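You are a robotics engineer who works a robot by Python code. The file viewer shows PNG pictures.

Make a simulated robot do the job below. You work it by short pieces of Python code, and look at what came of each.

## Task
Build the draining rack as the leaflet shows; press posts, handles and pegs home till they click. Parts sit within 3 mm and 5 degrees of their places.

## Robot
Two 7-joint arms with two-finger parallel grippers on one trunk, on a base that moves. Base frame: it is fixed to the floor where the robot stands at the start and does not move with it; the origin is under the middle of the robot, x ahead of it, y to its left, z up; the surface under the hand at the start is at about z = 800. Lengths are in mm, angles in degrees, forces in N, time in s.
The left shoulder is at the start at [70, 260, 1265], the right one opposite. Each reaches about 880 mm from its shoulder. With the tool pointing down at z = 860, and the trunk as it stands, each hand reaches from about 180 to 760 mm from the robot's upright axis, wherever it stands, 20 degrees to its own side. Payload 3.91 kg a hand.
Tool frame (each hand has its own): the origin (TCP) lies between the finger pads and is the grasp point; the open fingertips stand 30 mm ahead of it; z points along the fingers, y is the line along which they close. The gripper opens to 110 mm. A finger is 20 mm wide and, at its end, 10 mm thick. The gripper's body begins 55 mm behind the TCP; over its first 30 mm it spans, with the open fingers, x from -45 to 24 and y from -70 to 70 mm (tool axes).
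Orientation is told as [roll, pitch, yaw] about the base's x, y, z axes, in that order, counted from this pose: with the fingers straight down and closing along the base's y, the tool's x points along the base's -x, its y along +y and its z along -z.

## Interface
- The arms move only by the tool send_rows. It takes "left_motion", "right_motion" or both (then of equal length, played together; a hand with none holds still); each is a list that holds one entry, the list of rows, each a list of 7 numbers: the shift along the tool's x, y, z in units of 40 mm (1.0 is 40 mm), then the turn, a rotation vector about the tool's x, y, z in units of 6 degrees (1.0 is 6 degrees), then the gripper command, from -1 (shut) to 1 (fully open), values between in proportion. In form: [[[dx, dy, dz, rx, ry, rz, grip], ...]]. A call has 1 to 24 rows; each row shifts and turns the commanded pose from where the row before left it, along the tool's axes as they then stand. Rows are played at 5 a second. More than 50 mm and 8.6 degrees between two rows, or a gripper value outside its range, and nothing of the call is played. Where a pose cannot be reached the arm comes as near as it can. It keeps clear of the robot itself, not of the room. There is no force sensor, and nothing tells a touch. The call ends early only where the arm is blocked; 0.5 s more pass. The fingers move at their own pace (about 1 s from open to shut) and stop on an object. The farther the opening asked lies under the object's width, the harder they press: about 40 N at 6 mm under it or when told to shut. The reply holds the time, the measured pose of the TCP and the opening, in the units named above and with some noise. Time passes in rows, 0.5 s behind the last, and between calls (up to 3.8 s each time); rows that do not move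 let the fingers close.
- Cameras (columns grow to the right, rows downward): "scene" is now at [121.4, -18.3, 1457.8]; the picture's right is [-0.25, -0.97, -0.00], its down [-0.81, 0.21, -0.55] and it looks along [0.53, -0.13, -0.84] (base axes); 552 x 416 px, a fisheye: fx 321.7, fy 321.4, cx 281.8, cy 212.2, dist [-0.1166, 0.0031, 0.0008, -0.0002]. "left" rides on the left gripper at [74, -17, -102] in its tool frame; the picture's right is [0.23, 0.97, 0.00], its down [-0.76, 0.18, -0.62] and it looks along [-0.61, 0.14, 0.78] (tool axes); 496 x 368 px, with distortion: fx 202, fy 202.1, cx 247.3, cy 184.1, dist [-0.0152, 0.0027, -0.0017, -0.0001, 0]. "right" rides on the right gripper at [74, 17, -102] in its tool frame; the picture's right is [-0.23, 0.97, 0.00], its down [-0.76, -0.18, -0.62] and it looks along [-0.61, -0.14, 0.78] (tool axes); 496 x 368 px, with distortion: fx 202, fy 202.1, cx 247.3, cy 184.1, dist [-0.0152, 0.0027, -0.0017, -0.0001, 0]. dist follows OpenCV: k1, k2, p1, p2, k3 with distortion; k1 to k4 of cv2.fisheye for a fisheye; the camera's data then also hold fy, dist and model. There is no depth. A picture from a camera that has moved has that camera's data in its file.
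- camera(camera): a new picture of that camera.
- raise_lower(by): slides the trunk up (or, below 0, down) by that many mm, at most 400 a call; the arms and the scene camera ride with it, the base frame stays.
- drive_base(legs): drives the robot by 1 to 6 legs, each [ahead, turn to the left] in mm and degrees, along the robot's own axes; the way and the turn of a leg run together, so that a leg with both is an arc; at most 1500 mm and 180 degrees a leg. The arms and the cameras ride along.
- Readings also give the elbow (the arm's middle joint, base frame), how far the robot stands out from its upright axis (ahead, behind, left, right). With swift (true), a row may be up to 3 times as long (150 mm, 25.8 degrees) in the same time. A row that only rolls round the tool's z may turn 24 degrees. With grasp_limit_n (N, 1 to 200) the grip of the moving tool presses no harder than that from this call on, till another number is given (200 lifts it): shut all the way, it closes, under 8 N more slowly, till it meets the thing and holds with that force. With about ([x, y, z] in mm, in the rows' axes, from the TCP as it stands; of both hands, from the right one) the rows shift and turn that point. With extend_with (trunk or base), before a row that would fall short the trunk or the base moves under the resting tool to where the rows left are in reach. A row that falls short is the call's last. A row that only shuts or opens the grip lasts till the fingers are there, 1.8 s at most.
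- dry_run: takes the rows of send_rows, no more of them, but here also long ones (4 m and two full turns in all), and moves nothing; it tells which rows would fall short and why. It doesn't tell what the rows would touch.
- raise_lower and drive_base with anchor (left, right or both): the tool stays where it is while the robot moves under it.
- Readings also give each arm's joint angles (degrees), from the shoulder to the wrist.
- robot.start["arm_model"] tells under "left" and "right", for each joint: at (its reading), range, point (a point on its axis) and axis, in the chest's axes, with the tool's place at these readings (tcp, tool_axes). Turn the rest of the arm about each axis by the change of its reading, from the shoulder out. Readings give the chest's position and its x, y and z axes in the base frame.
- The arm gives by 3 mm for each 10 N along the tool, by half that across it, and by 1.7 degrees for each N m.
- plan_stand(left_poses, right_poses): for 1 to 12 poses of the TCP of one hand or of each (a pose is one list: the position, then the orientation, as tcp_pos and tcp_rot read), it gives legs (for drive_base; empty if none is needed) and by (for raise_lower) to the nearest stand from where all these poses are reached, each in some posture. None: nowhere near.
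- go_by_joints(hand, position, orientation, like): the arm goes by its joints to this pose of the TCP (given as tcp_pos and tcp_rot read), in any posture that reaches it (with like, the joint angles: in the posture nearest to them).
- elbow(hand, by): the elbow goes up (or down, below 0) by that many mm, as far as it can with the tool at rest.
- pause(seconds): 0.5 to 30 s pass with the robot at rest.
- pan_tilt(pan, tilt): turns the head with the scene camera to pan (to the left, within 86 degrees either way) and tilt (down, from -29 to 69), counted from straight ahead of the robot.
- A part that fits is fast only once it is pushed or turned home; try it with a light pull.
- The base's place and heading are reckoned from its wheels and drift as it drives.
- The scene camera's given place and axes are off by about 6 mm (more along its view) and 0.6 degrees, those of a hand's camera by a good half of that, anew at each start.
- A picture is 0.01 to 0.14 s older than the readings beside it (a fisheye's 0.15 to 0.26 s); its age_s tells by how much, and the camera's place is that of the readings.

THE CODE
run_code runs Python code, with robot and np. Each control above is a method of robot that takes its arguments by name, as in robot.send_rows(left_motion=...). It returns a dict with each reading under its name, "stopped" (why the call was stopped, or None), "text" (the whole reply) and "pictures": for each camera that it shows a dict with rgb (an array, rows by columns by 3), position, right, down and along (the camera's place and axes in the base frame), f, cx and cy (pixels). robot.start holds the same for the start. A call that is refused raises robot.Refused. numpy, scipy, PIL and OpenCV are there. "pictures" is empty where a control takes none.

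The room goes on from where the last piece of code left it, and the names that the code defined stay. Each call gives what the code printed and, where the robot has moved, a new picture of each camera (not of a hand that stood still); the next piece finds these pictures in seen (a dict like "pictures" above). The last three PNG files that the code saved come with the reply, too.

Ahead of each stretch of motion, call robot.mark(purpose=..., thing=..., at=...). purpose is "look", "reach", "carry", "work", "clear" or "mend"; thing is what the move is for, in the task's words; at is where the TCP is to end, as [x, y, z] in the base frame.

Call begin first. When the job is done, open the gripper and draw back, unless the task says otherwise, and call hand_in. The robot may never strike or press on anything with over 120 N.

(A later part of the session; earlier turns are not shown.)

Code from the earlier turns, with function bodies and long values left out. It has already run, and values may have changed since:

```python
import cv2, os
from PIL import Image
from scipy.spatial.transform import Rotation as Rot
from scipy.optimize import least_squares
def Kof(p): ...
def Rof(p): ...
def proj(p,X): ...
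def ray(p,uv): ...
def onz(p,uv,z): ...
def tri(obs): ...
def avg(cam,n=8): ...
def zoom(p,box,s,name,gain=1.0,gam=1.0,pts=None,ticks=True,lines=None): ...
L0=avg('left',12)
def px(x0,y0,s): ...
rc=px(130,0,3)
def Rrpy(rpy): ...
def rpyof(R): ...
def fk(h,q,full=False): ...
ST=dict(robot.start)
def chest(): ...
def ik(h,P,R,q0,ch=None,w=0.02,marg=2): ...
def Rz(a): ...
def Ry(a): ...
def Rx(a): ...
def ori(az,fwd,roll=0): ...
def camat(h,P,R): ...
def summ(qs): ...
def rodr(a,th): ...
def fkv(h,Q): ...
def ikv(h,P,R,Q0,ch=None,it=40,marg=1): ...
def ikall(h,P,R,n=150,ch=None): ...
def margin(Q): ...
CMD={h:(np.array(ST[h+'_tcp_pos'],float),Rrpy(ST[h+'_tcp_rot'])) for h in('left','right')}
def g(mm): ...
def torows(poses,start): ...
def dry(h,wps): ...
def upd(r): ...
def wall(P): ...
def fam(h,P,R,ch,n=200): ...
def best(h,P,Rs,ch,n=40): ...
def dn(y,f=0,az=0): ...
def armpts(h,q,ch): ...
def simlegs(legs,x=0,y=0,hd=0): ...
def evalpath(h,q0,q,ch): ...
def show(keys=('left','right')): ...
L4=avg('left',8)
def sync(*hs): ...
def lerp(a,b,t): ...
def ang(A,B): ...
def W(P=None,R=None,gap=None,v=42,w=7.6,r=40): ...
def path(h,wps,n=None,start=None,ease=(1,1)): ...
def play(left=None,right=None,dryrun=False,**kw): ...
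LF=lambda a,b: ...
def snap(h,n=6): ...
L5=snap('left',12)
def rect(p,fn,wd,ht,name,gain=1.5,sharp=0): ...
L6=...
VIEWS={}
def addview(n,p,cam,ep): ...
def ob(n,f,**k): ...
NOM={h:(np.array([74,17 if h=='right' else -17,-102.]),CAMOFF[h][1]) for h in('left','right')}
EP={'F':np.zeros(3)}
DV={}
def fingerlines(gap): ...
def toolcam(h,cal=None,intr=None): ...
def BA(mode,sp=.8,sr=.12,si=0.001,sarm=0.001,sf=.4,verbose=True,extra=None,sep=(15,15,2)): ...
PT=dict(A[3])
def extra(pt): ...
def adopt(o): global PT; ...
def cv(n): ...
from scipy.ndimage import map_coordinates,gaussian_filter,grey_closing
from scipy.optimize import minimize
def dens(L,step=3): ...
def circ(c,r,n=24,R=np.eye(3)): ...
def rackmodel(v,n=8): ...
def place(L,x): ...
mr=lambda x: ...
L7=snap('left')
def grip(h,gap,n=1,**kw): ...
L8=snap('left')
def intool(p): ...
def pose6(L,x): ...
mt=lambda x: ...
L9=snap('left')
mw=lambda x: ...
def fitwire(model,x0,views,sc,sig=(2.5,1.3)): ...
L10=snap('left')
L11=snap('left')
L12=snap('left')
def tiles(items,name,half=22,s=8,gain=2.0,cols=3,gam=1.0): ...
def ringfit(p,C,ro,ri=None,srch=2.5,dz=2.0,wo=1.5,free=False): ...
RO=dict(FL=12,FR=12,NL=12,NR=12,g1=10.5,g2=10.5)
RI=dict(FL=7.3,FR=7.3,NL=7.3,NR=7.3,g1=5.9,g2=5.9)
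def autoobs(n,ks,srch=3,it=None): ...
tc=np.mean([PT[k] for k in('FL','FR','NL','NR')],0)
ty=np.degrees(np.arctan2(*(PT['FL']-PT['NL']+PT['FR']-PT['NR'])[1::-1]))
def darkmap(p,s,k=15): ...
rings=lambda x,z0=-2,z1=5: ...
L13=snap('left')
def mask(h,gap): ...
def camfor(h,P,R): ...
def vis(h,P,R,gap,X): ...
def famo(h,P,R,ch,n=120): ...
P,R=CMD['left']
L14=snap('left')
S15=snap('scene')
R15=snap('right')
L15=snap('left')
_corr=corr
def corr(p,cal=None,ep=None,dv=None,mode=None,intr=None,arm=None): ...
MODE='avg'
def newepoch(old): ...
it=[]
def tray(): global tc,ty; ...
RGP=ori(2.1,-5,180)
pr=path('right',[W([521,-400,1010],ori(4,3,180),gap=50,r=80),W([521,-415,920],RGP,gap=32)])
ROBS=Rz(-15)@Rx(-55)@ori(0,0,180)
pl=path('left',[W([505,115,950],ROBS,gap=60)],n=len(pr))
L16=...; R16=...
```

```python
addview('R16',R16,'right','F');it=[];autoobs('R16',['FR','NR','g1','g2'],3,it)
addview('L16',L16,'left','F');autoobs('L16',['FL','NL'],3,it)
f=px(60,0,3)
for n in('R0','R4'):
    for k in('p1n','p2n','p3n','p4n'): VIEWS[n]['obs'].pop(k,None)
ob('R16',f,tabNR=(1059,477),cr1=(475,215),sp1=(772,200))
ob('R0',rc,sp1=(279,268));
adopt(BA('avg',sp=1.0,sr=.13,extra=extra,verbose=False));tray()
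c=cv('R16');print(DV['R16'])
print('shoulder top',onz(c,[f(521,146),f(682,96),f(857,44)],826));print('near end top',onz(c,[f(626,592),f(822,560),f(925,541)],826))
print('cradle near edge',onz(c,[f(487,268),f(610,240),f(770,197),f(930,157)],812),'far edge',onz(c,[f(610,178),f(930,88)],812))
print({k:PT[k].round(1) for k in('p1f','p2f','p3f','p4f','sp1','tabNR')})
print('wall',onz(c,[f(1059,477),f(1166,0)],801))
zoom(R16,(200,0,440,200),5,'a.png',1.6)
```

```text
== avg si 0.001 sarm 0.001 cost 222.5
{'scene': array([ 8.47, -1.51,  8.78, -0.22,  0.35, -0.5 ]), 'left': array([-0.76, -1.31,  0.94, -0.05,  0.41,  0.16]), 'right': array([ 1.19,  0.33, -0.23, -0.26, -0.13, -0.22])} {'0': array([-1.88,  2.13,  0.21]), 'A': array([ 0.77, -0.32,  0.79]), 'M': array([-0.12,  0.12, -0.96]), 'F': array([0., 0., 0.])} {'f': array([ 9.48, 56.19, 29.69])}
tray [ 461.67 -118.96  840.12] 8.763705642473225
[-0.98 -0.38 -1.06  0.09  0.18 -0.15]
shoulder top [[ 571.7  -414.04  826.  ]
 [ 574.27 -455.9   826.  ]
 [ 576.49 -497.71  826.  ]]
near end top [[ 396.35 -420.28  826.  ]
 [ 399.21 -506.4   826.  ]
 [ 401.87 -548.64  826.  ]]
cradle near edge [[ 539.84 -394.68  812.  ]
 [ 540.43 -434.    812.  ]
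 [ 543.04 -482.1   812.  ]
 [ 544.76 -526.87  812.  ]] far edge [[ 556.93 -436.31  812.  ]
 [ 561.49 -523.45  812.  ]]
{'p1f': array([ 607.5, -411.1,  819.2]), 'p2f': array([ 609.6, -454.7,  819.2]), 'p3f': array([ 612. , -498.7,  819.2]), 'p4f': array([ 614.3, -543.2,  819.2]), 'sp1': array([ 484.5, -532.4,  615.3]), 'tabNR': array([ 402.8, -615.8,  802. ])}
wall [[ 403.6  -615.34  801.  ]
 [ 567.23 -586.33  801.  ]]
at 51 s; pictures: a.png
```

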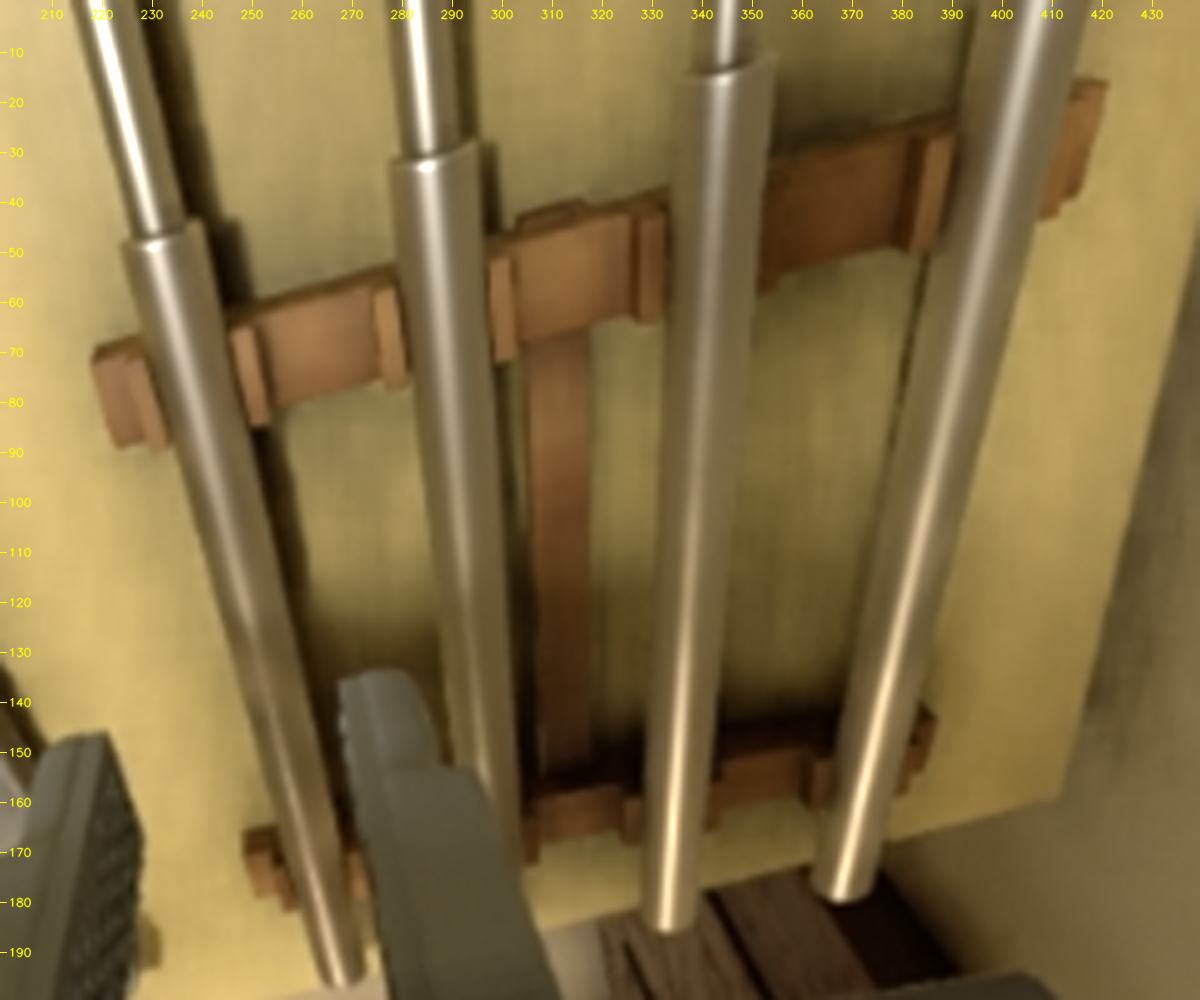

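```python
for n in('R0','R16'): VIEWS[n]['obs'].pop('sp1',None)
PT.pop('sp1');adopt(BA('avg',sp=1.0,sr=.13,extra=extra,verbose=False));tray()
def cylsil(p,A,B,r,n=20):
    X=np.linspace(A,B,n);a=(B-A)/np.linalg.norm(B-A);v=X-p['position'];v-=np.outer(v@a,a);d=np.linalg.norm(v,axis=1,keepdims=True);v/=d;s=np.cross(a,v);k=np.sqrt(1-(r/d)**2)
    return [X+r*(sg*s*k-v*r/d) for sg in(1,-1)]
def edgescore(p,L,gr=None,dl=.6):
    uv=proj(p,L);tg=np.gradient(uv,axis=0);n=np.c_[tg[:,1],-tg[:,0]];n/=np.linalg.norm(n,axis=1,keepdims=True)
    if '_g' not in p: p['_g']=[gaussian_filter(p['rgbf'][...,i],.5) for i in range(3)]
    I=lambda q:np.stack([map_coordinates(G,[q[:,1],q[:,0]],order=1,mode='nearest') for G in p['_g']],1)
    a,b=I(uv+n*dl),I(uv-n*dl);d=np.log(a+8)-np.log(b+8);m=d.mean(1,keepdims=True)
    return np.sqrt(np.sqrt(m[:,0]**2+4*((d-m)**2).sum(1))+.01)
def opt(f,n,st=.5): return minimize(f,np.zeros(n),method='Nelder-Mead',options=dict(xatol=.02,fatol=1e-5,initial_simplex=np.r_[np.zeros((1,n)),np.eye(n)*st])).x
vs=[cv(n) for n in('R16','R0','R4')];POST={}
for i in(1,2,3,4):
    F=PT[f'p{i}f'];A0=F-Rz(2.2)@[200,0,0];B0=F-Rz(2.2)@[40,0,0]
    def sc(u): return -sum(edgescore(p,l).mean() for p in vs for l in cylsil(p,A0+[0,u[0],u[2]],B0+[0,u[1],u[2]],7,40))
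    u=opt(sc,3);A_,B_=A0+[0,u[0],u[2]],B0+[0,u[1],u[2]];POST[i]=(A_,B_);print(i,A_,B_,np.degrees(np.arctan2(*(B_-A_)[1::-1])))
c=cv('R16');f=px(60,0,3)
print('shoulder top',onz(c,[f(521,146),f(682,96),f(857,44)],826));print('near end top',onz(c,[f(626,592),f(822,560),f(925,541)],826));print(PT['tabNR'],PT['p1f'],DV['R16'])
zoom(R16,(200,0,440,200),5,'a.png',1.6,lines=[proj(c,l) for i in POST for l in cylsil(c,*POST[i],7)])
```

```text
== avg si 0.001 sarm 0.001 cost 152.8
{'scene': array([ 7.54, -1.58,  8.73, -0.23,  0.4 , -0.46]), 'left': array([-0.67, -1.24,  0.9 , -0.05,  0.38,  0.18]), 'right': array([ 0.58,  1.02, -0.25, -0.04,  0.05, -0.1 ])} {'0': array([-1.45,  0.57,  0.24]), 'A': array([ 0.84, -0.43,  0.8 ]), 'M': array([ 0.78,  0.5 , -1.  ]), 'F': array([0., 0., 0.])} {'f': array([ 9.47, 56.16, 29.58])}
tray [ 461.85 -119.03  840.09] 8.727560395786547
1 [ 407.44 -421.15  821.86] [ 567.32 -413.87  821.86] 2.6092291033317747
2 [ 409.37 -470.93  784.47] [ 569.25 -462.73  784.47] 2.934386958787542
3 [ 411.74 -515.59  802.23] [ 571.62 -508.    802.23] 2.715409643346528
4 [ 413.92 -560.85  805.71] [ 573.81 -552.42  805.71] 3.017291606746872
shoulder top [[ 571.84 -414.51  826.  ]
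 [ 574.38 -456.76  826.  ]
 [ 576.57 -499.09  826.  ]]
near end top [[ 395.9  -420.81  826.  ]
 [ 398.12 -507.53  826.  ]
 [ 400.47 -550.27  826.  ]]
[ 402.97 -616.29  802.8 ] [ 607.29 -411.15  819.27] [-1.14 -0.41  0.25 -0.04  0.08 -0.19]
at 51 s; pictures: a.png
```

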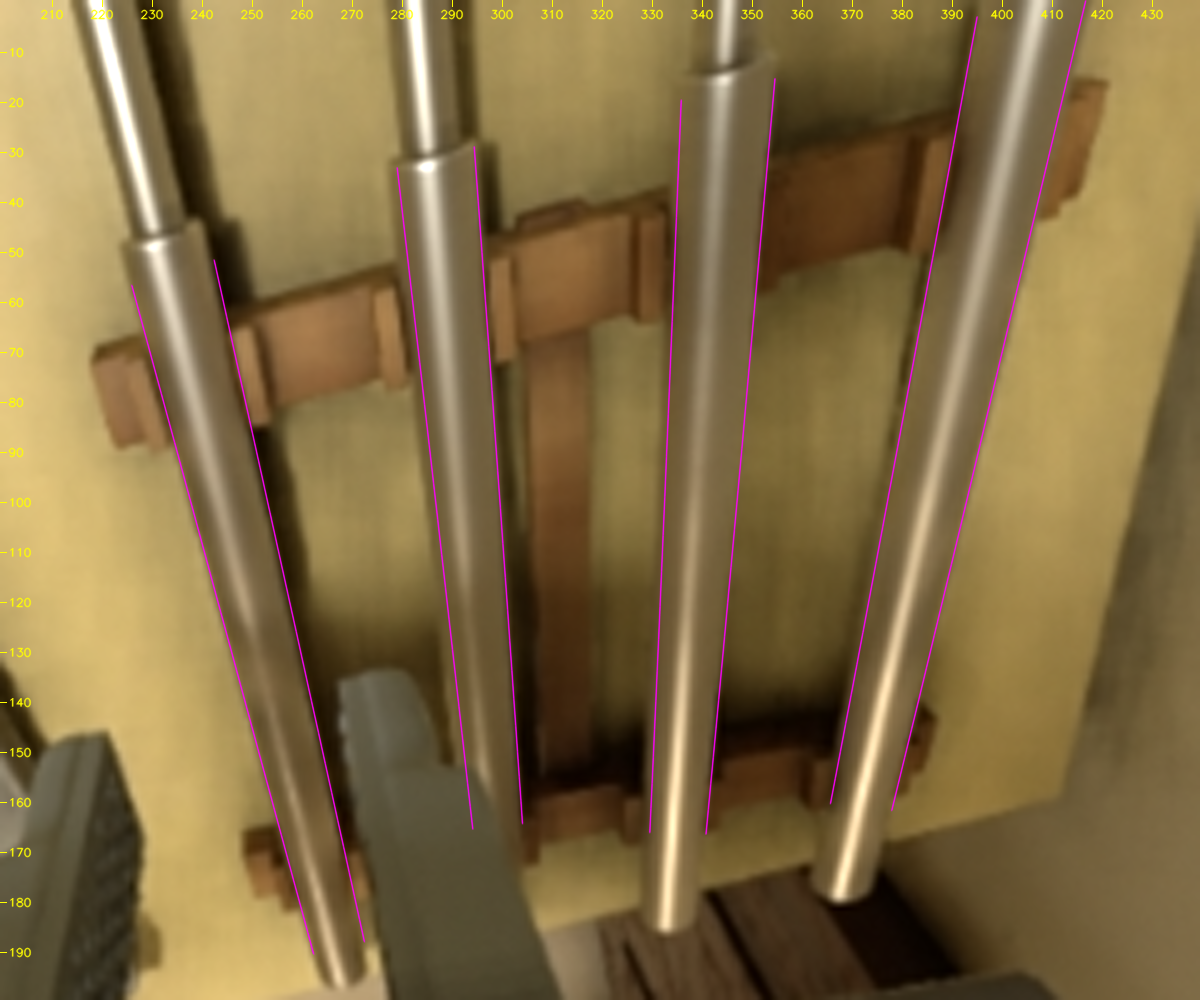

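```python
PYAW=2.7;PU=Rz(PYAW)@[1,0,0];PNEAR={1:np.array([396,-421,819.3]),2:np.array([397.2,-465,819.3]),3:np.array([398.3,-509,819.3]),4:np.array([400.5,-553,819.3])}
def meas(h): return np.array(ST[h+'_tcp_pos']),Rrpy(ST[h+'_tcp_rot'])
RGP=ori(PYAW,-5,180);Lg=125
G=PNEAR[1]+PU*Lg;Pg=G-18*RGP[:,2];print(Pg)
sync('right')
play(right=path('right',[W(Pg+[3,0,35],RGP,gap=30,v=30,r=10),W(Pg,v=14)]))
grip('right',0)
R17=snap('right');S17=snap('scene')
c=corr(R17);zoom(R17,(150,0,370,230),4.5,'a.png',1.8,lines=[proj(c,l) for l in cylsil(c,PNEAR[1]+PU*90,PNEAR[1]+PU*175,7)+cylsil(c,PNEAR[1]+PU*175,PNEAR[1]+PU*205,5)])
```

```text
[ 522.43 -415.04  837.23]
right 6 rows; cmd [ 522.4 -415.   837.2] err [-1.5 -1.3  0.9] [-0.02  0.4  -0.  ] gap 29.6 q [  86   40 -122   62  -62   14  -69] elbow [ 337 -428 1222] wall 214 chest z 1260.9
right gap 12.6 tcp [521.2, -416.4, 837.9] [0.0, -5.4, -177.3] err [-1.2 -1.4  0.7] None
at 54 s; pictures: scene, right, a.png
```

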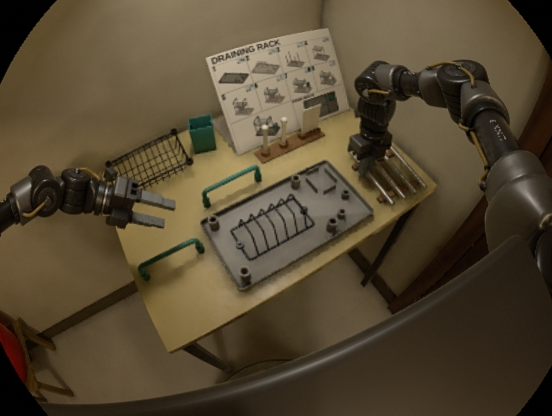

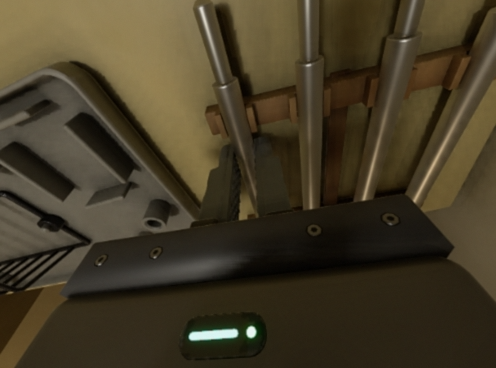

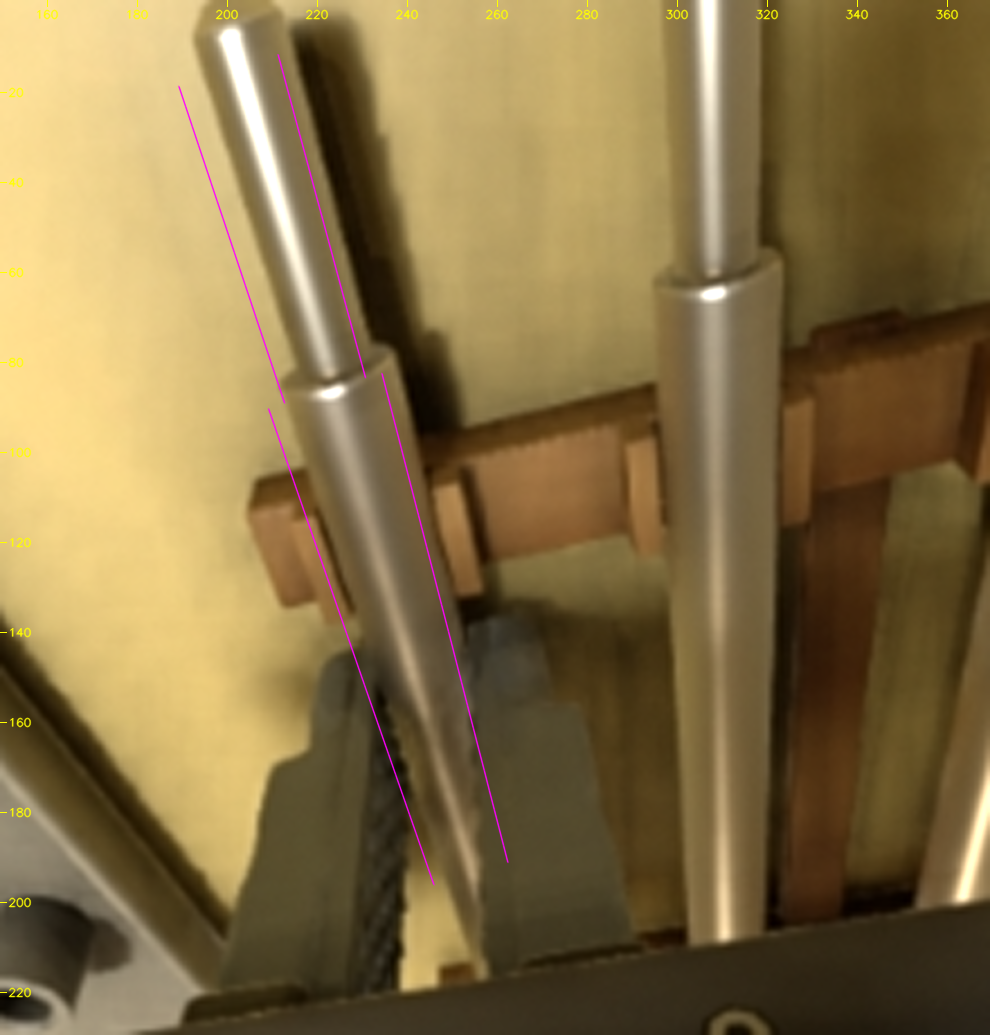

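```python
def bestpose(p):
    c=corr(p,cal=np.zeros(6),mode='avg');h=p['name'];R=Rof(c).T@NOM[h][1];return c['position']-R@NOM[h][0],R
def inhand(p,i):
    P,R=bestpose(p);u=R.T@PU;u[1]=0;u/=np.linalg.norm(u);b=R.T@(PNEAR[i]-P);b[1]=0
    print('in hand: bottom',b,'axis',u);return b,u
def upright(u,az):
    R=ori(az,85,180);w=R@u;ax=np.cross(w,[0,0,1]);return Rot.from_rotvec(ax/np.linalg.norm(ax)*np.arcsin(np.linalg.norm(ax))).as_matrix()@R
def carry(k,az,b,u,mid,zb=852):
    P,R=CMD['right'];Ri=upright(u,az);B=np.r_[PT[k][:2],zb];Pi=B-Ri@b
    Rm=lerp((P,R,0),(P,Ri,0),.5)[1]
    pr=path('right',[W(P+[0,0,55],v=25,r=25),W(mid,Rm,r=120,v=36,w=7),W(Pi+[-3,-6,45],Ri,r=25,v=36,w=7),W(Pi,v=18)])
    print('bottom end path',np.array([p+r@b for p,r,_ in pr]).round().astype(int).tolist());return pr
b,u=inhand(R17,1);sync('right')
pr=carry('FL',35,b,u,[505,-230,1015])
if play(right=pr,dryrun=True):
    robot.mark(purpose='carry',thing='post 1 to the far-left socket',at=pr[-1][0].round().tolist())
    play(right=pr)
    R18=snap('right');L18=snap('left');S18=snap('scene')
```

```text
in hand: bottom [-123.25    0.     29.97] axis [ 1.   0.  -0.1]
bottom end path [[396, -422, 829], [396, -422, 848], [396, -417, 871], [397, -396, 879], [399, -371, 883], [403, -347, 888], [408, -321, 893], [414, -295, 896], [422, -267, 899], [431, -237, 900], [442, -207, 900], [453, -175, 899], [465, -141, 897], [477, -107, 895], [490, -72, 894], [503, -37, 895], [514, -5, 890], [517, 3, 872], [518, 5, 859], [519, 6, 852]]
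20 rows: every row is in reach
right 20 rows; cmd [503.8  -4.3 977.5] err [ 3.8  0.5 -1.2] [-0.3   0.08  0.01] gap 12.6 q [  46   35  -95  116   41  -31 -142] elbow [ 267 -393 1032] wall 259 chest z 1263.8
at 58 s; pictures: scene, right
```

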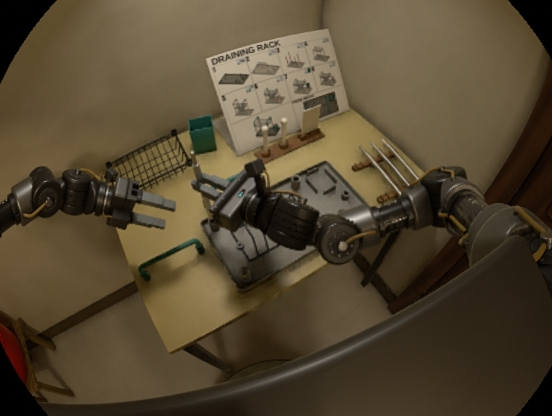

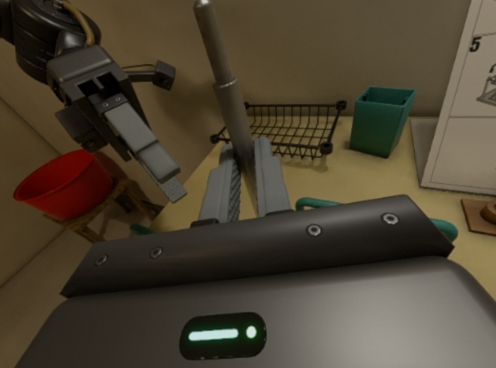

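```python
def postlines(c,B,U,L0=0,L1=110): return [proj(c,l) for l in cylsil(c,B+U*L0,B+U*L1,7)]+[proj(c,circ(B,7))]
P,R=bestpose(R18);B=P+R@b;U=R@u;print('bottom',B,'axis',U,'off',B-PT['FL'],'tcp only',meas('right')[0]+meas('right')[1]@b-PT['FL'])
def regview(p,ks,srch=3):
    # correct a view by a small turn so that the named sockets fall where they are seen
    c=corr(p);o=[proj(c,ringfit(c,PT[k],RO[k],RI[k],srch,dz=2 if k[0]!='g' else 1.5))[0] for k in ks];X=np.array([PT[k] for k in ks])
    s=least_squares(lambda d:np.r_[(proj(corr(p,dv=d),X)-o).ravel()/.25,d/[1,1,1,.13,.13,.13]],np.zeros(6));print(p['name'],'dv',s.x,'res',(s.fun[:-6]*.25).round(1));return corr(p,dv=s.x)
cl=regview(L18,['FL','NL']);cs=regview(S18,['NL','FR','g2'])
ax=lambda c,k:[proj(c,[PT[k],PT[k]+[0,0,100]]),proj(c,circ(PT[k],12))]
zoom(L18,(190,20,400,160),5.5,'a.png',2.2,lines=postlines(cl,B,U)+ax(cl,'FL'))
zoom(S18,(170,140,270,250),8,'b.png',2,lines=postlines(cs,B,U,0,210)+ax(cs,'FL'))
print('in-hand change',np.abs(R18['rgbf']-R17['rgbf'])[140:200,230:260].mean())
Image.fromarray(np.hstack([zoom(p,(180,0,290,220),4,None,1.8,lines=[proj(intool(p),l) for l in cylsil(intool(p),b+u*100,b+u*175,7)+cylsil(intool(p),b+u*175,b+u*210,5)]) for p in(R17,R18)])).save('c.png')
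```

```text
bottom [521.61   5.79 850.58] axis [0.   0.01 1.  ] off [ 2.98 -0.27 10.43] tcp only [ 3.63 -0.13 10.53]
left dv [ 0.36 -0.29 -0.13  0.   -0.09 -0.02] res [ 0.1 -0.  -0.2 -0. ]
scene dv [ 0.55 -0.44 -0.4  -0.06 -0.05  0.13] res [ 0.2 -0.   0.1  0.2 -0.4 -0.2]
in-hand change 29.50182
at 58 s; pictures: a.png, b.png, c.png
```

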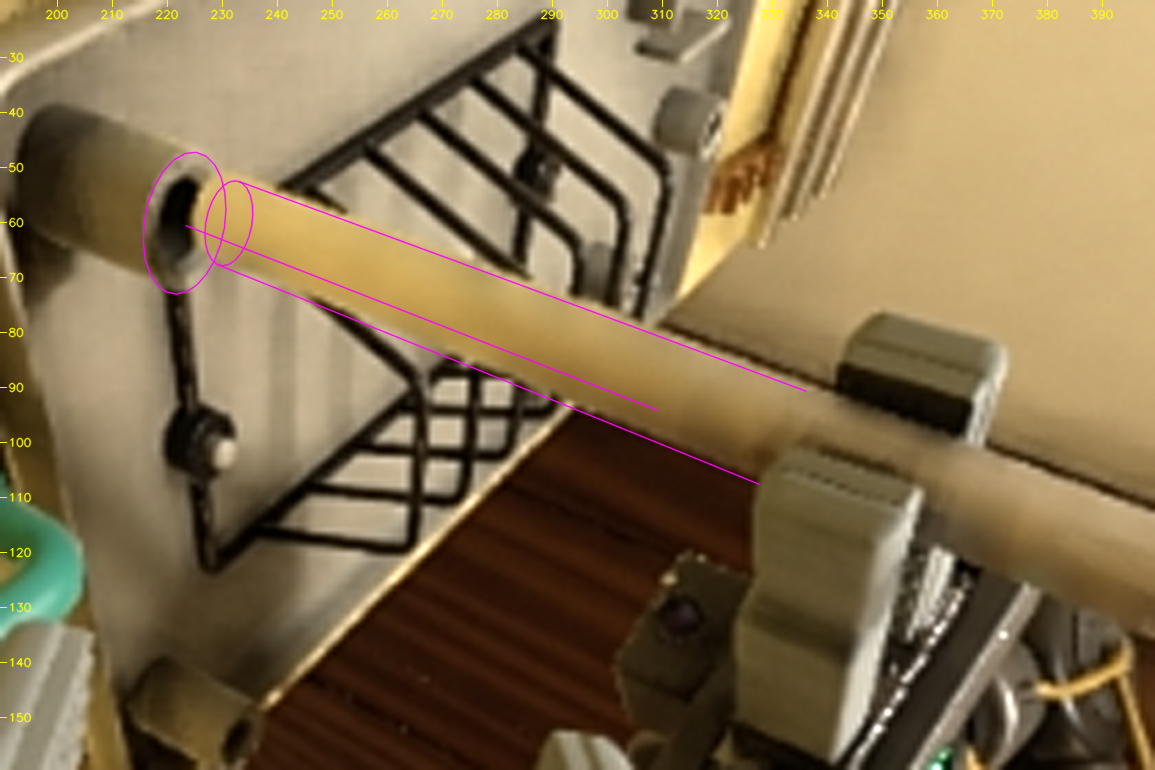

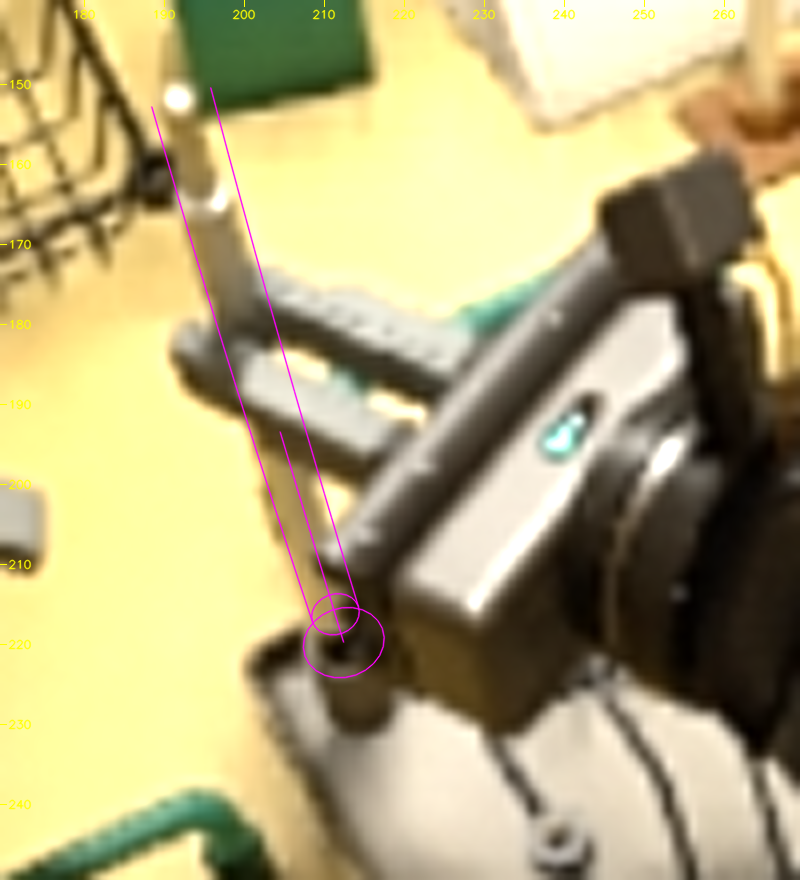

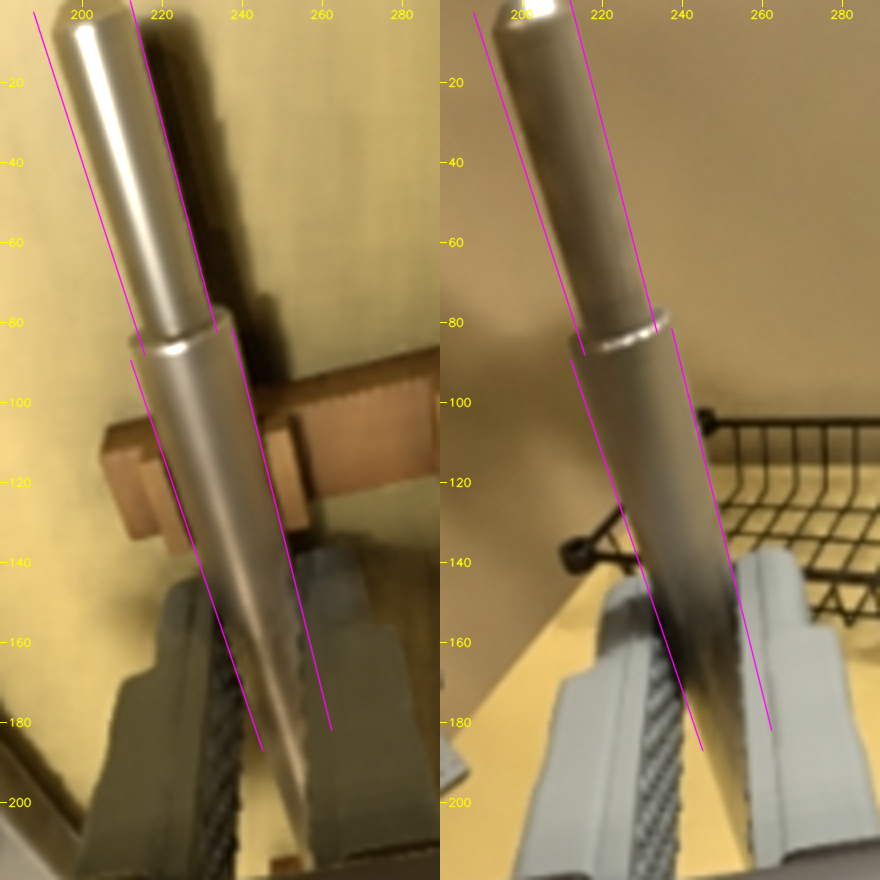

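```python
def centers(c,B,U,Ls,r=7,srch=4):
    # signed sideways offset (mm) of a cylinder from its predicted axis, by its two edges
    out=[]
    for L0,L1,rr in Ls:
        M=B+U*(L0+L1)/2;v=M-c['position'];s=np.cross(U,v);s/=np.linalg.norm(s);ds=np.arange(-srch,srch+.01,.1)
        sc=np.array([[edgescore(c,l).mean() for l in cylsil(c,B+U*L0+s*d,B+U*L1+s*d,rr,25)] for d in ds])
        d=ds[sc.sum(1).argmax()];out.append(((L0+L1)/2,s,d));print(c['name'],(L0,L1),'side',s.round(2),'off %.1f'%d,'edges',ds[sc.argmax(0)].round(1))
    return out
def axisfit(obs,B,U,sp=2.0,st=.6):
    def f(x): return np.r_[[((x[:2]+np.radians(x[2:])*L)@s[:2]-d)/sg for (L,s,d),sg in obs],(x[:2]+np.radians(x[2:])*125)/sp,x[2:]/st]
    x=least_squares(f,np.zeros(4)).x;U2=U+np.r_[np.radians(x[2:]),0];return B+np.r_[x[:2],0],U2/np.linalg.norm(U2)
o1=centers(cl,B,U,[(3,35,7),(35,70,7),(70,105,7)]);o2=centers(cs,B,U,[(35,75,7),(145,172,7),(180,205,5)])
B2,U2=axisfit([(o,.3) for o in o1]+[(o,.6) for o in o2],B,U);print(B2-PT['FL'],np.degrees(U2[:2]))
zoom(L18,(200,30,280,100),12,'a.png',2.2,lines=postlines(cl,B2,U2)+ax(cl,'FL'))
zoom(S18,(180,145,230,235),11,'b.png',2,lines=postlines(cs,B2,U2,0,175)+ax(cs,'FL'))
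```

```text
left (3, 35) side [ 0.91 -0.41  0.  ] off 0.9 edges [1.  0.6]
left (35, 70) side [ 0.91 -0.41  0.  ] off 0.9 edges [ 1.1 -3.8]
left (70, 105) side [ 0.91 -0.41  0.  ] off 0.9 edges [1.1 0.5]
scene (35, 75) side [ 0.04  1.   -0.01] off 2.2 edges [2.2 2.3]
scene (145, 172) side [ 0.04  1.   -0.01] off 1.0 edges [0.6 1.5]
scene (180, 205) side [ 0.04  1.   -0.01] off 2.0 edges [4.  2.4]
[ 4.87  1.68 10.43] [-0.03  0.24]
at 58 s; pictures: a.png, b.png
```

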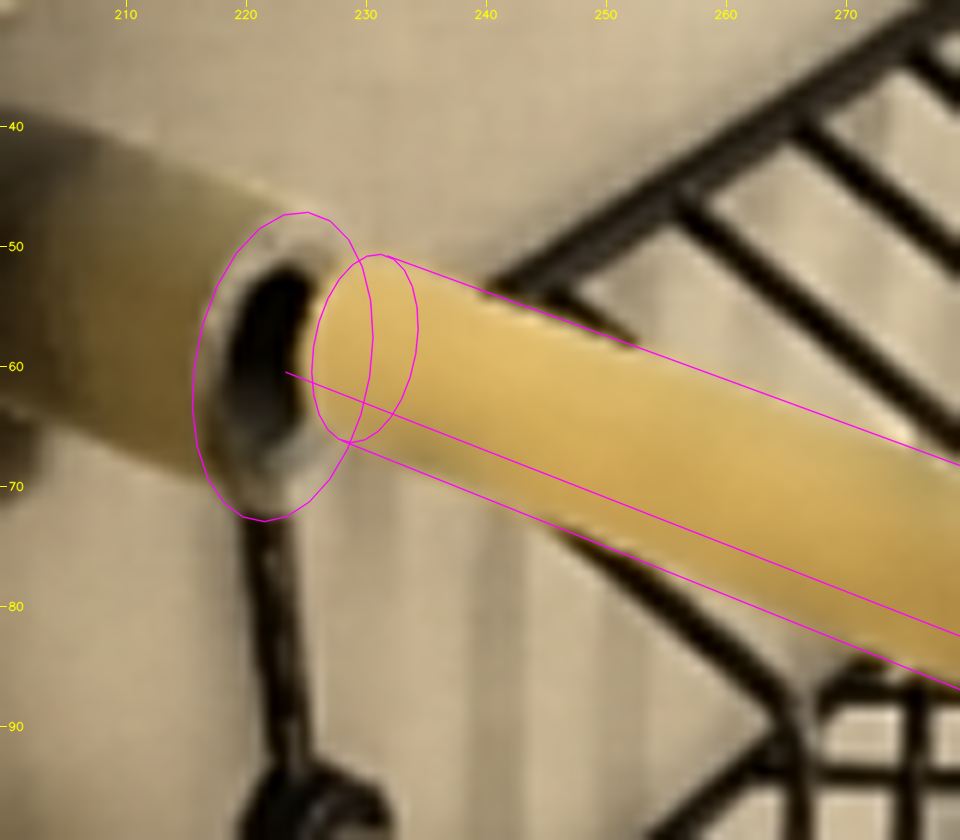

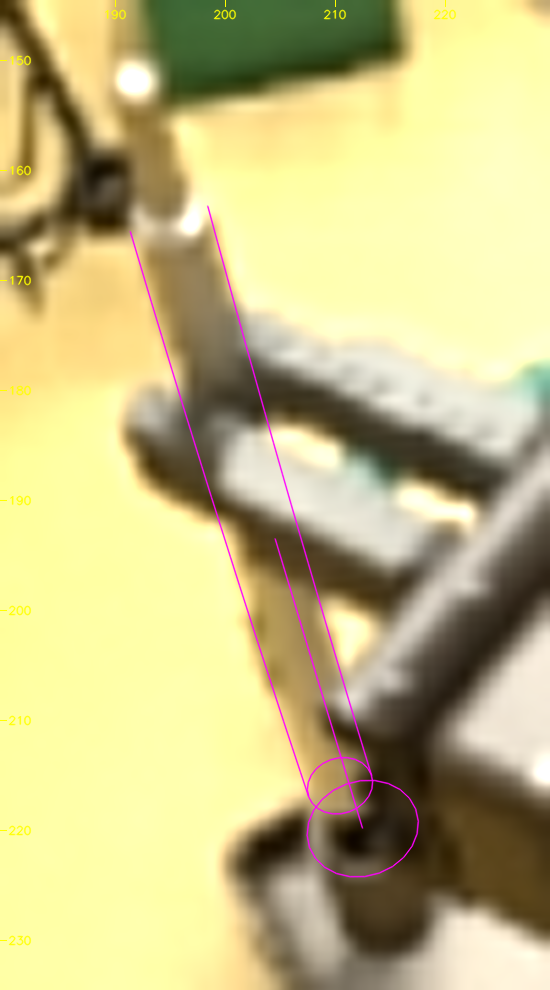

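```python
def nudge(h,d,R=None,v=8,**kw):
    P,R0_=CMD[h];return play(**{h:path(h,[W(P+np.array(d,float),R0_ if R is None else R@R0_,v=v,w=2)])},**kw)
def look_post(k,b,u,Ll,Ls,regl=('FL','NL'),regs=('NL','FR','g2'),sh=(0,0),pic=True):
    global pR,pL,pS,cl,cs
    pR=snap('right',3);pL=snap('left');pS=snap('scene')
    P,R=bestpose(pR);B=P+R@b+np.r_[sh,0];U=R@u;print('kin off',(B-PT[k]-np.r_[sh,0]).round(1),'tilt',np.degrees(U[:2]).round(2))
    cl=regview(pL,regl);cs=regview(pS,regs)
    o1=centers(cl,B,U,Ll);o2=centers(cs,B,U,Ls)
    B2,U2=axisfit([(o,.3*np.linalg.norm(B-cl['position'])/250) for o in o1]+[(o,.6) for o in o2],B,U);print('SEEN off',(B2-PT[k]).round(1),'tilt',np.degrees(U2[:2]).round(2))
    if pic:
        tiles([(cl,proj(cl,PT[k]+[0,0,15])[0],postlines(cl,B2,U2)+ax(cl,k)),(cl,proj(cl,PT[k]+[0,0,15])[0]),(cs,proj(cs,PT[k]+[0,0,60])[0],postlines(cs,B2,U2,0,175)+ax(cs,k)),(cs,proj(cs,PT[k]+[0,0,60])[0])],'a.png',half=32,s=8,cols=2,gain=2.1)
    return B2,U2
nudge('right',[-4.9,-1.7,-6.5],v=5)
B2,U2=look_post('FL',b,u,[(3,35,7),(35,70,7),(70,105,7)],[(35,75,7),(145,172,7)],sh=(1.5,1.5))
```

```text
right 4 rows; cmd [498.9  -6.  971. ] err [0.4 0.7 1.4] [-0.38  0.14  0.01] gap 12.6 q [  45   35  -96  116   41  -30 -142] elbow [ 261 -394 1029] wall 260 chest z 1263.7
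kin off [-3.6 -2.6  6.1] tilt [0.08 0.47]
left dv [-0.39 -0.21 -0.65  0.03 -0.04  0.03] res [-0.   0.1 -0.  -0.2]
scene dv [ 0.25 -0.23 -0.15 -0.07 -0.04  0.13] res [ 0.1  0.1  0.1  0.1 -0.3 -0.2]
left (3, 35) side [ 0.9  -0.43  0.  ] off 0.7 edges [3.6 0.7]
left (35, 70) side [ 0.9  -0.43  0.  ] off 0.3 edges [0.4 0.2]
left (70, 105) side [ 0.9  -0.43  0.  ] off 0.5 edges [0.9 0.1]
scene (35, 75) side [ 0.04  1.   -0.01] off 3.0 edges [ 3.2 -4. ]
scene (145, 172) side [ 0.04  1.   -0.01] off -0.4 edges [-1.4  0.2]
SEEN off [-0.   2.1  6.1] tilt [-0.45 -0.61]
at 59 s; pictures: scene, right, a.png
```

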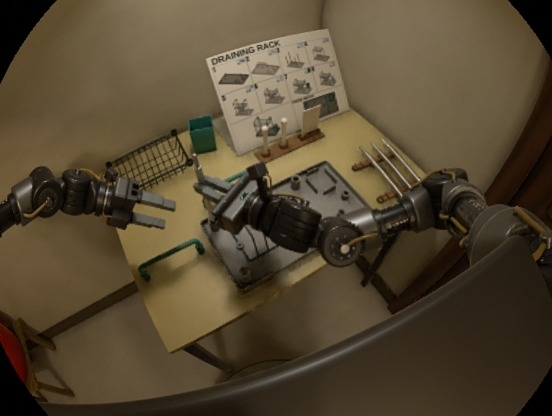

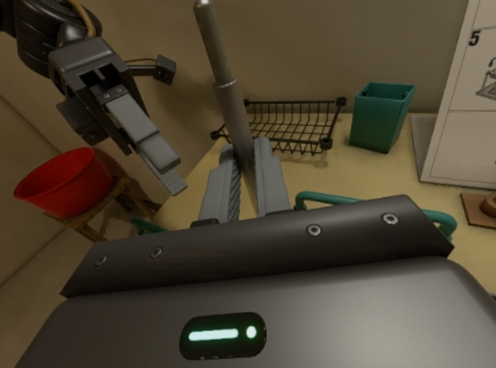

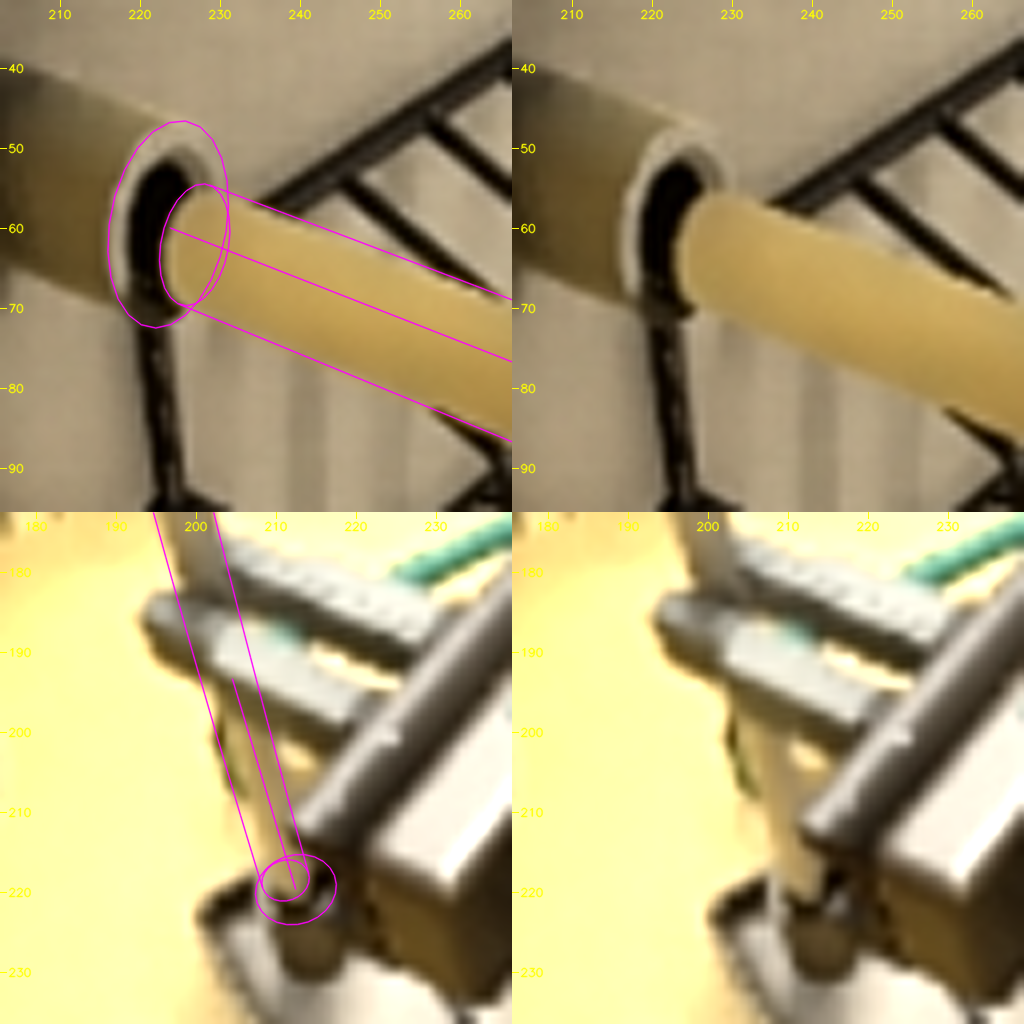

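```python
nudge('right',[.7,-.5,-11],v=4)
B2,U2=look_post('FL',b,u,[(15,40,7),(40,70,7),(70,105,7)],[(145,172,7)],sh=(1.5,1.5),regl=('NL',))
```

```text
right 5 rows; cmd [499.6  -6.5 960. ] err [0.9 0.5 0.2] [ 0.17 -0.19  0.1 ] gap 12.6 q [  44   35  -96  114   42  -28 -142] elbow [ 259 -395 1024] wall 259 chest z 1263.7
kin off [-2.4 -2.6 -6. ] tilt [-0.21 -0.09]
left dv [ 0.25  0.04 -0.43  0.03 -0.04  0.01] res [-0. -0.]
scene dv [ 1.25 -0.75 -1.34 -0.01 -0.    0.11] res [ 0.2 -0.3  0.6  0.8 -0.9 -0.5]
left (15, 40) side [ 0.9  -0.43  0.  ] off 1.2 edges [3.7 1.1]
left (40, 70) side [ 0.9  -0.43  0.  ] off 0.7 edges [0.9 0.3]
left (70, 105) side [ 0.9  -0.43  0.  ] off 0.9 edges [1.2 0.7]
scene (145, 172) side [0.05 1.   0.  ] off 0.7 edges [0.  1.5]
SEEN off [ 0.5 -0.9 -6. ] tilt [-0.39  0.04]
at 60 s; pictures: scene, right, a.png
```

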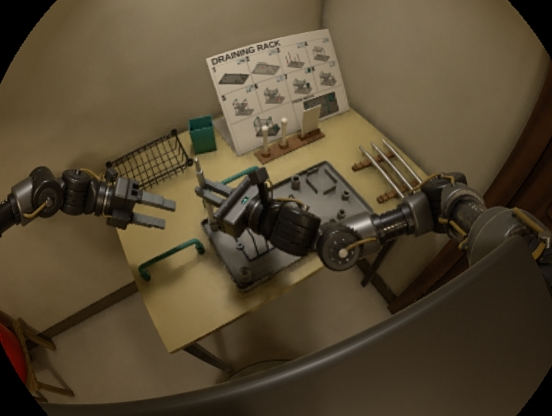

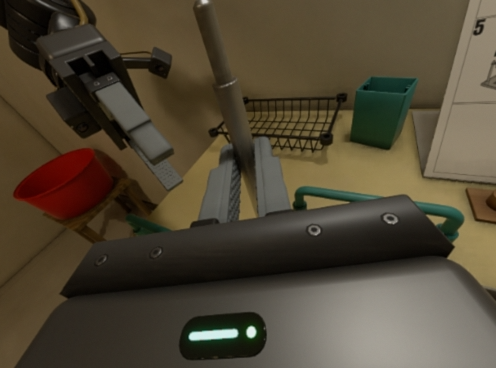

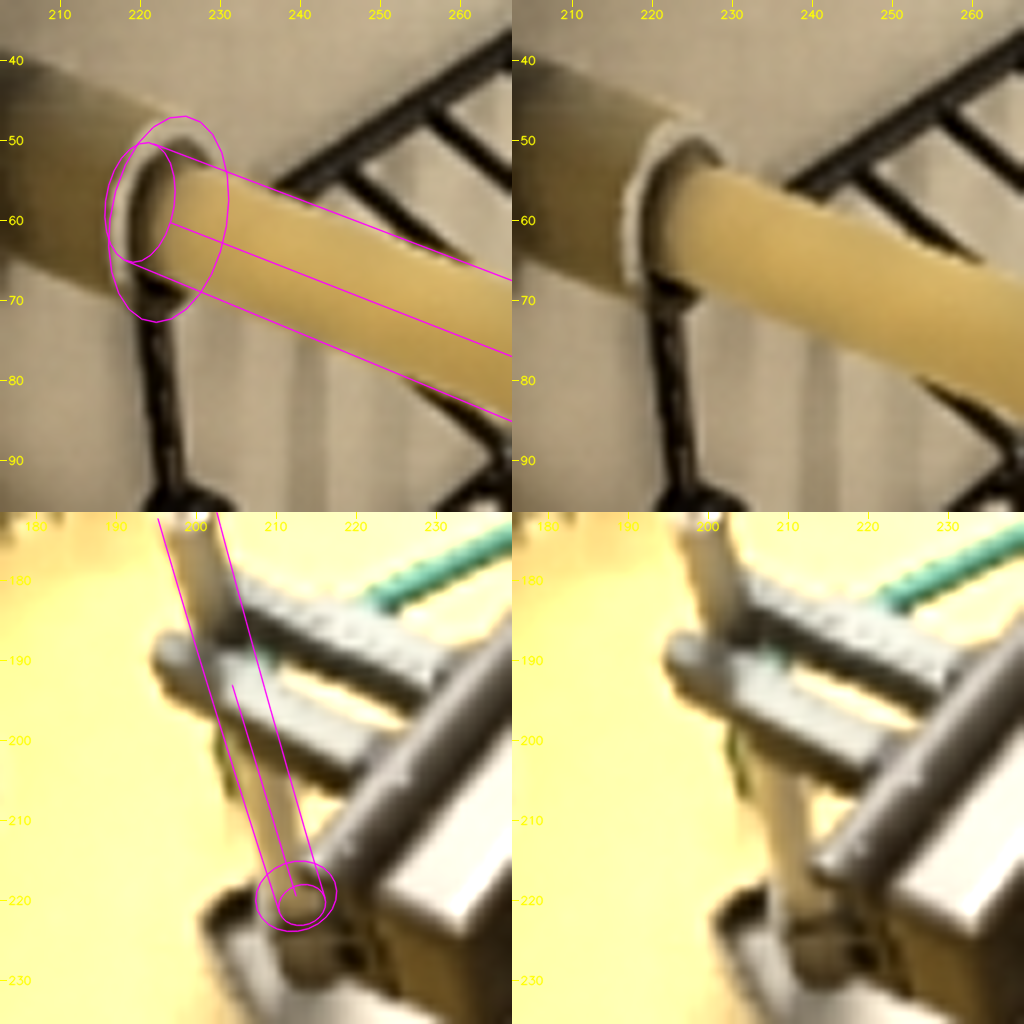

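```python
def shift(p,q,box,ms=12):
    x0,y0,x1,y1=box;a=p['rgbf'].mean(2).astype(np.float32);bb=q['rgbf'].mean(2).astype(np.float32)
    X0=max(0,x0-ms);Y0=max(0,y0-ms);m=cv2.matchTemplate(bb[Y0:y1+ms,X0:x1+ms],a[y0:y1,x0:x1],cv2.TM_CCOEFF_NORMED);j,i=np.unravel_index(m.argmax(),m.shape)
    def sub(v,k): return k+(.5*(v[k-1]-v[k+1])/(v[k-1]-2*v[k]+v[k+1]) if 0<k<len(v)-1 else 0)
    return np.array([sub(m[j],i)+X0-x0,sub(m[:,i],j)+Y0-y0]),round(float(m.max()),2)
def state(h,k,b,ref=None,box=(208,72,242,95)):
    p=snap(h,2);P,R=bestpose(p);Pf,Q=fk(h,ST[h+'_joint angles']);cp,cR=chest()
    s=f"depth {PT[k][2]-(P+R@b)[2]:.1f} cmd {PT[k][2]-(CMD[h][0]+CMD[h][1]@b)[2]:.1f} give tcp {ST[h+'_tcp_pos'][2]-CMD[h][0][2]:.1f} best {P[2]-CMD[h][0][2]:.1f} fk {(cp+cR@Pf)[2]-CMD[h][0][2]:.1f} rot {np.degrees(Rot.from_matrix(R@CMD[h][1].T).as_rotvec()).round(2)} gap {ST[h+'_finger_gap']}"
    if ref is not None: s+=f" slip px {shift(ref,p,box)}"
    print(s);return p,P[2]-CMD[h][0][2]
def quiet(f,*a,**k):
    import io,contextlib
    with contextlib.redirect_stdout(io.StringIO()): return f(*a,**k)
robot.mark(purpose='work',thing='post 1: press home',at=(CMD['right'][0]-[0,0,28]).round().tolist())
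ref=pR;_,g0=state('right','FL',b,ref)
for d in(17,4,4,3,3):
    quiet(nudge,'right',[0,0,-d],v=6);p,gv=state('right','FL',b,ref)
    if gv-g0>3: break
pL=snap('left');zoom(pL,(190,20,496,200),3.6,'a.png',2.2)
```

```text
depth 6.0 cmd 5.7 give tcp 0.2 best -0.4 fk 0.5 rot [ 0.09 -0.21  0.12] gap 12.6 slip px (array([-0.  , -0.01]), 1.0)
depth 23.5 cmd 22.7 give tcp -0.6 best -0.9 fk -0.5 rot [ 0.14 -0.17  0.14] gap 12.6 slip px (array([-0.19,  0.02]), 0.96)
depth 26.9 cmd 26.7 give tcp -0.1 best -0.2 fk -0.0 rot [-0.01 -0.07  0.11] gap 12.6 slip px (array([-0.29,  0.03]), 0.94)
depth 31.3 cmd 30.7 give tcp 0.8 best -0.6 fk -0.2 rot [ 0.13 -0.1   0.13] gap 12.6 slip px (array([-0.32,  0.05]), 0.93)
depth 31.2 cmd 33.7 give tcp 3.4 best 2.4 fk 1.8 rot [ 0.04 -0.22  0.08] gap 12.7 slip px (array([-0.42, -0.06]), 0.93)
depth 31.9 cmd 36.7 give tcp 5.3 best 4.7 fk 3.8 rot [ 0.06 -0.25  0.13] gap 12.6 slip px (array([-0.41, -0.06]), 0.93)
at 64 s; pictures: scene, right, a.png
```

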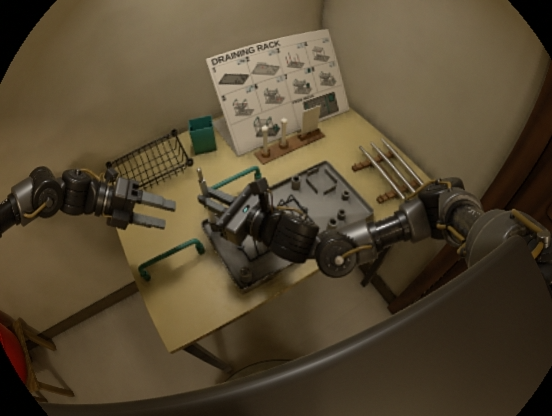

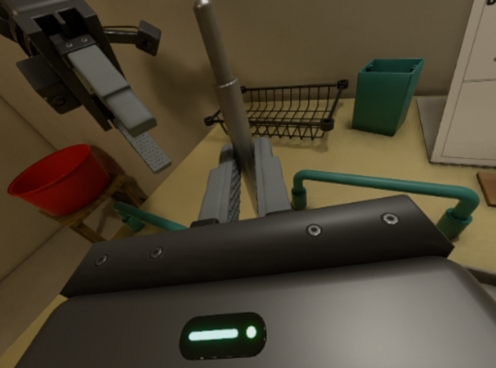

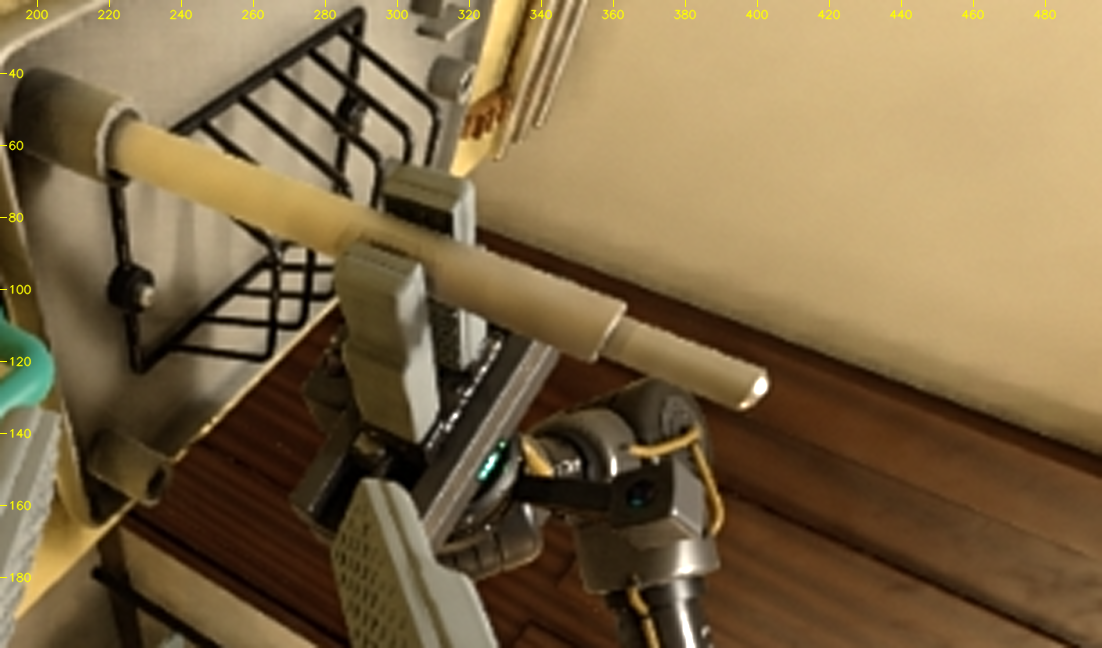

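```python
Lref=pL
quiet(nudge,'right',[0,0,-2.5],v=6);p,gv=state('right','FL',b,ref)
pL=snap('left');print('tip',shift(Lref,pL,(385,115,410,140)),'shoulder',shift(Lref,pL,(345,98,372,125)),'socket',shift(Lref,pL,(190,35,228,72)))
```

```text
depth 32.0 cmd 39.2 give tcp 7.7 best 7.0 fk 6.4 rot [ 0.2  -0.43  0.06] gap 12.7 slip px (array([-0.72,  0.04]), 0.94)
tip (array([ 0.11, -0.29]), 0.98) shoulder (array([ 0.25, -0.35]), 0.97) socket (array([-0.01, -0.35]), 0.99)
at 65 s; pictures: scene
```

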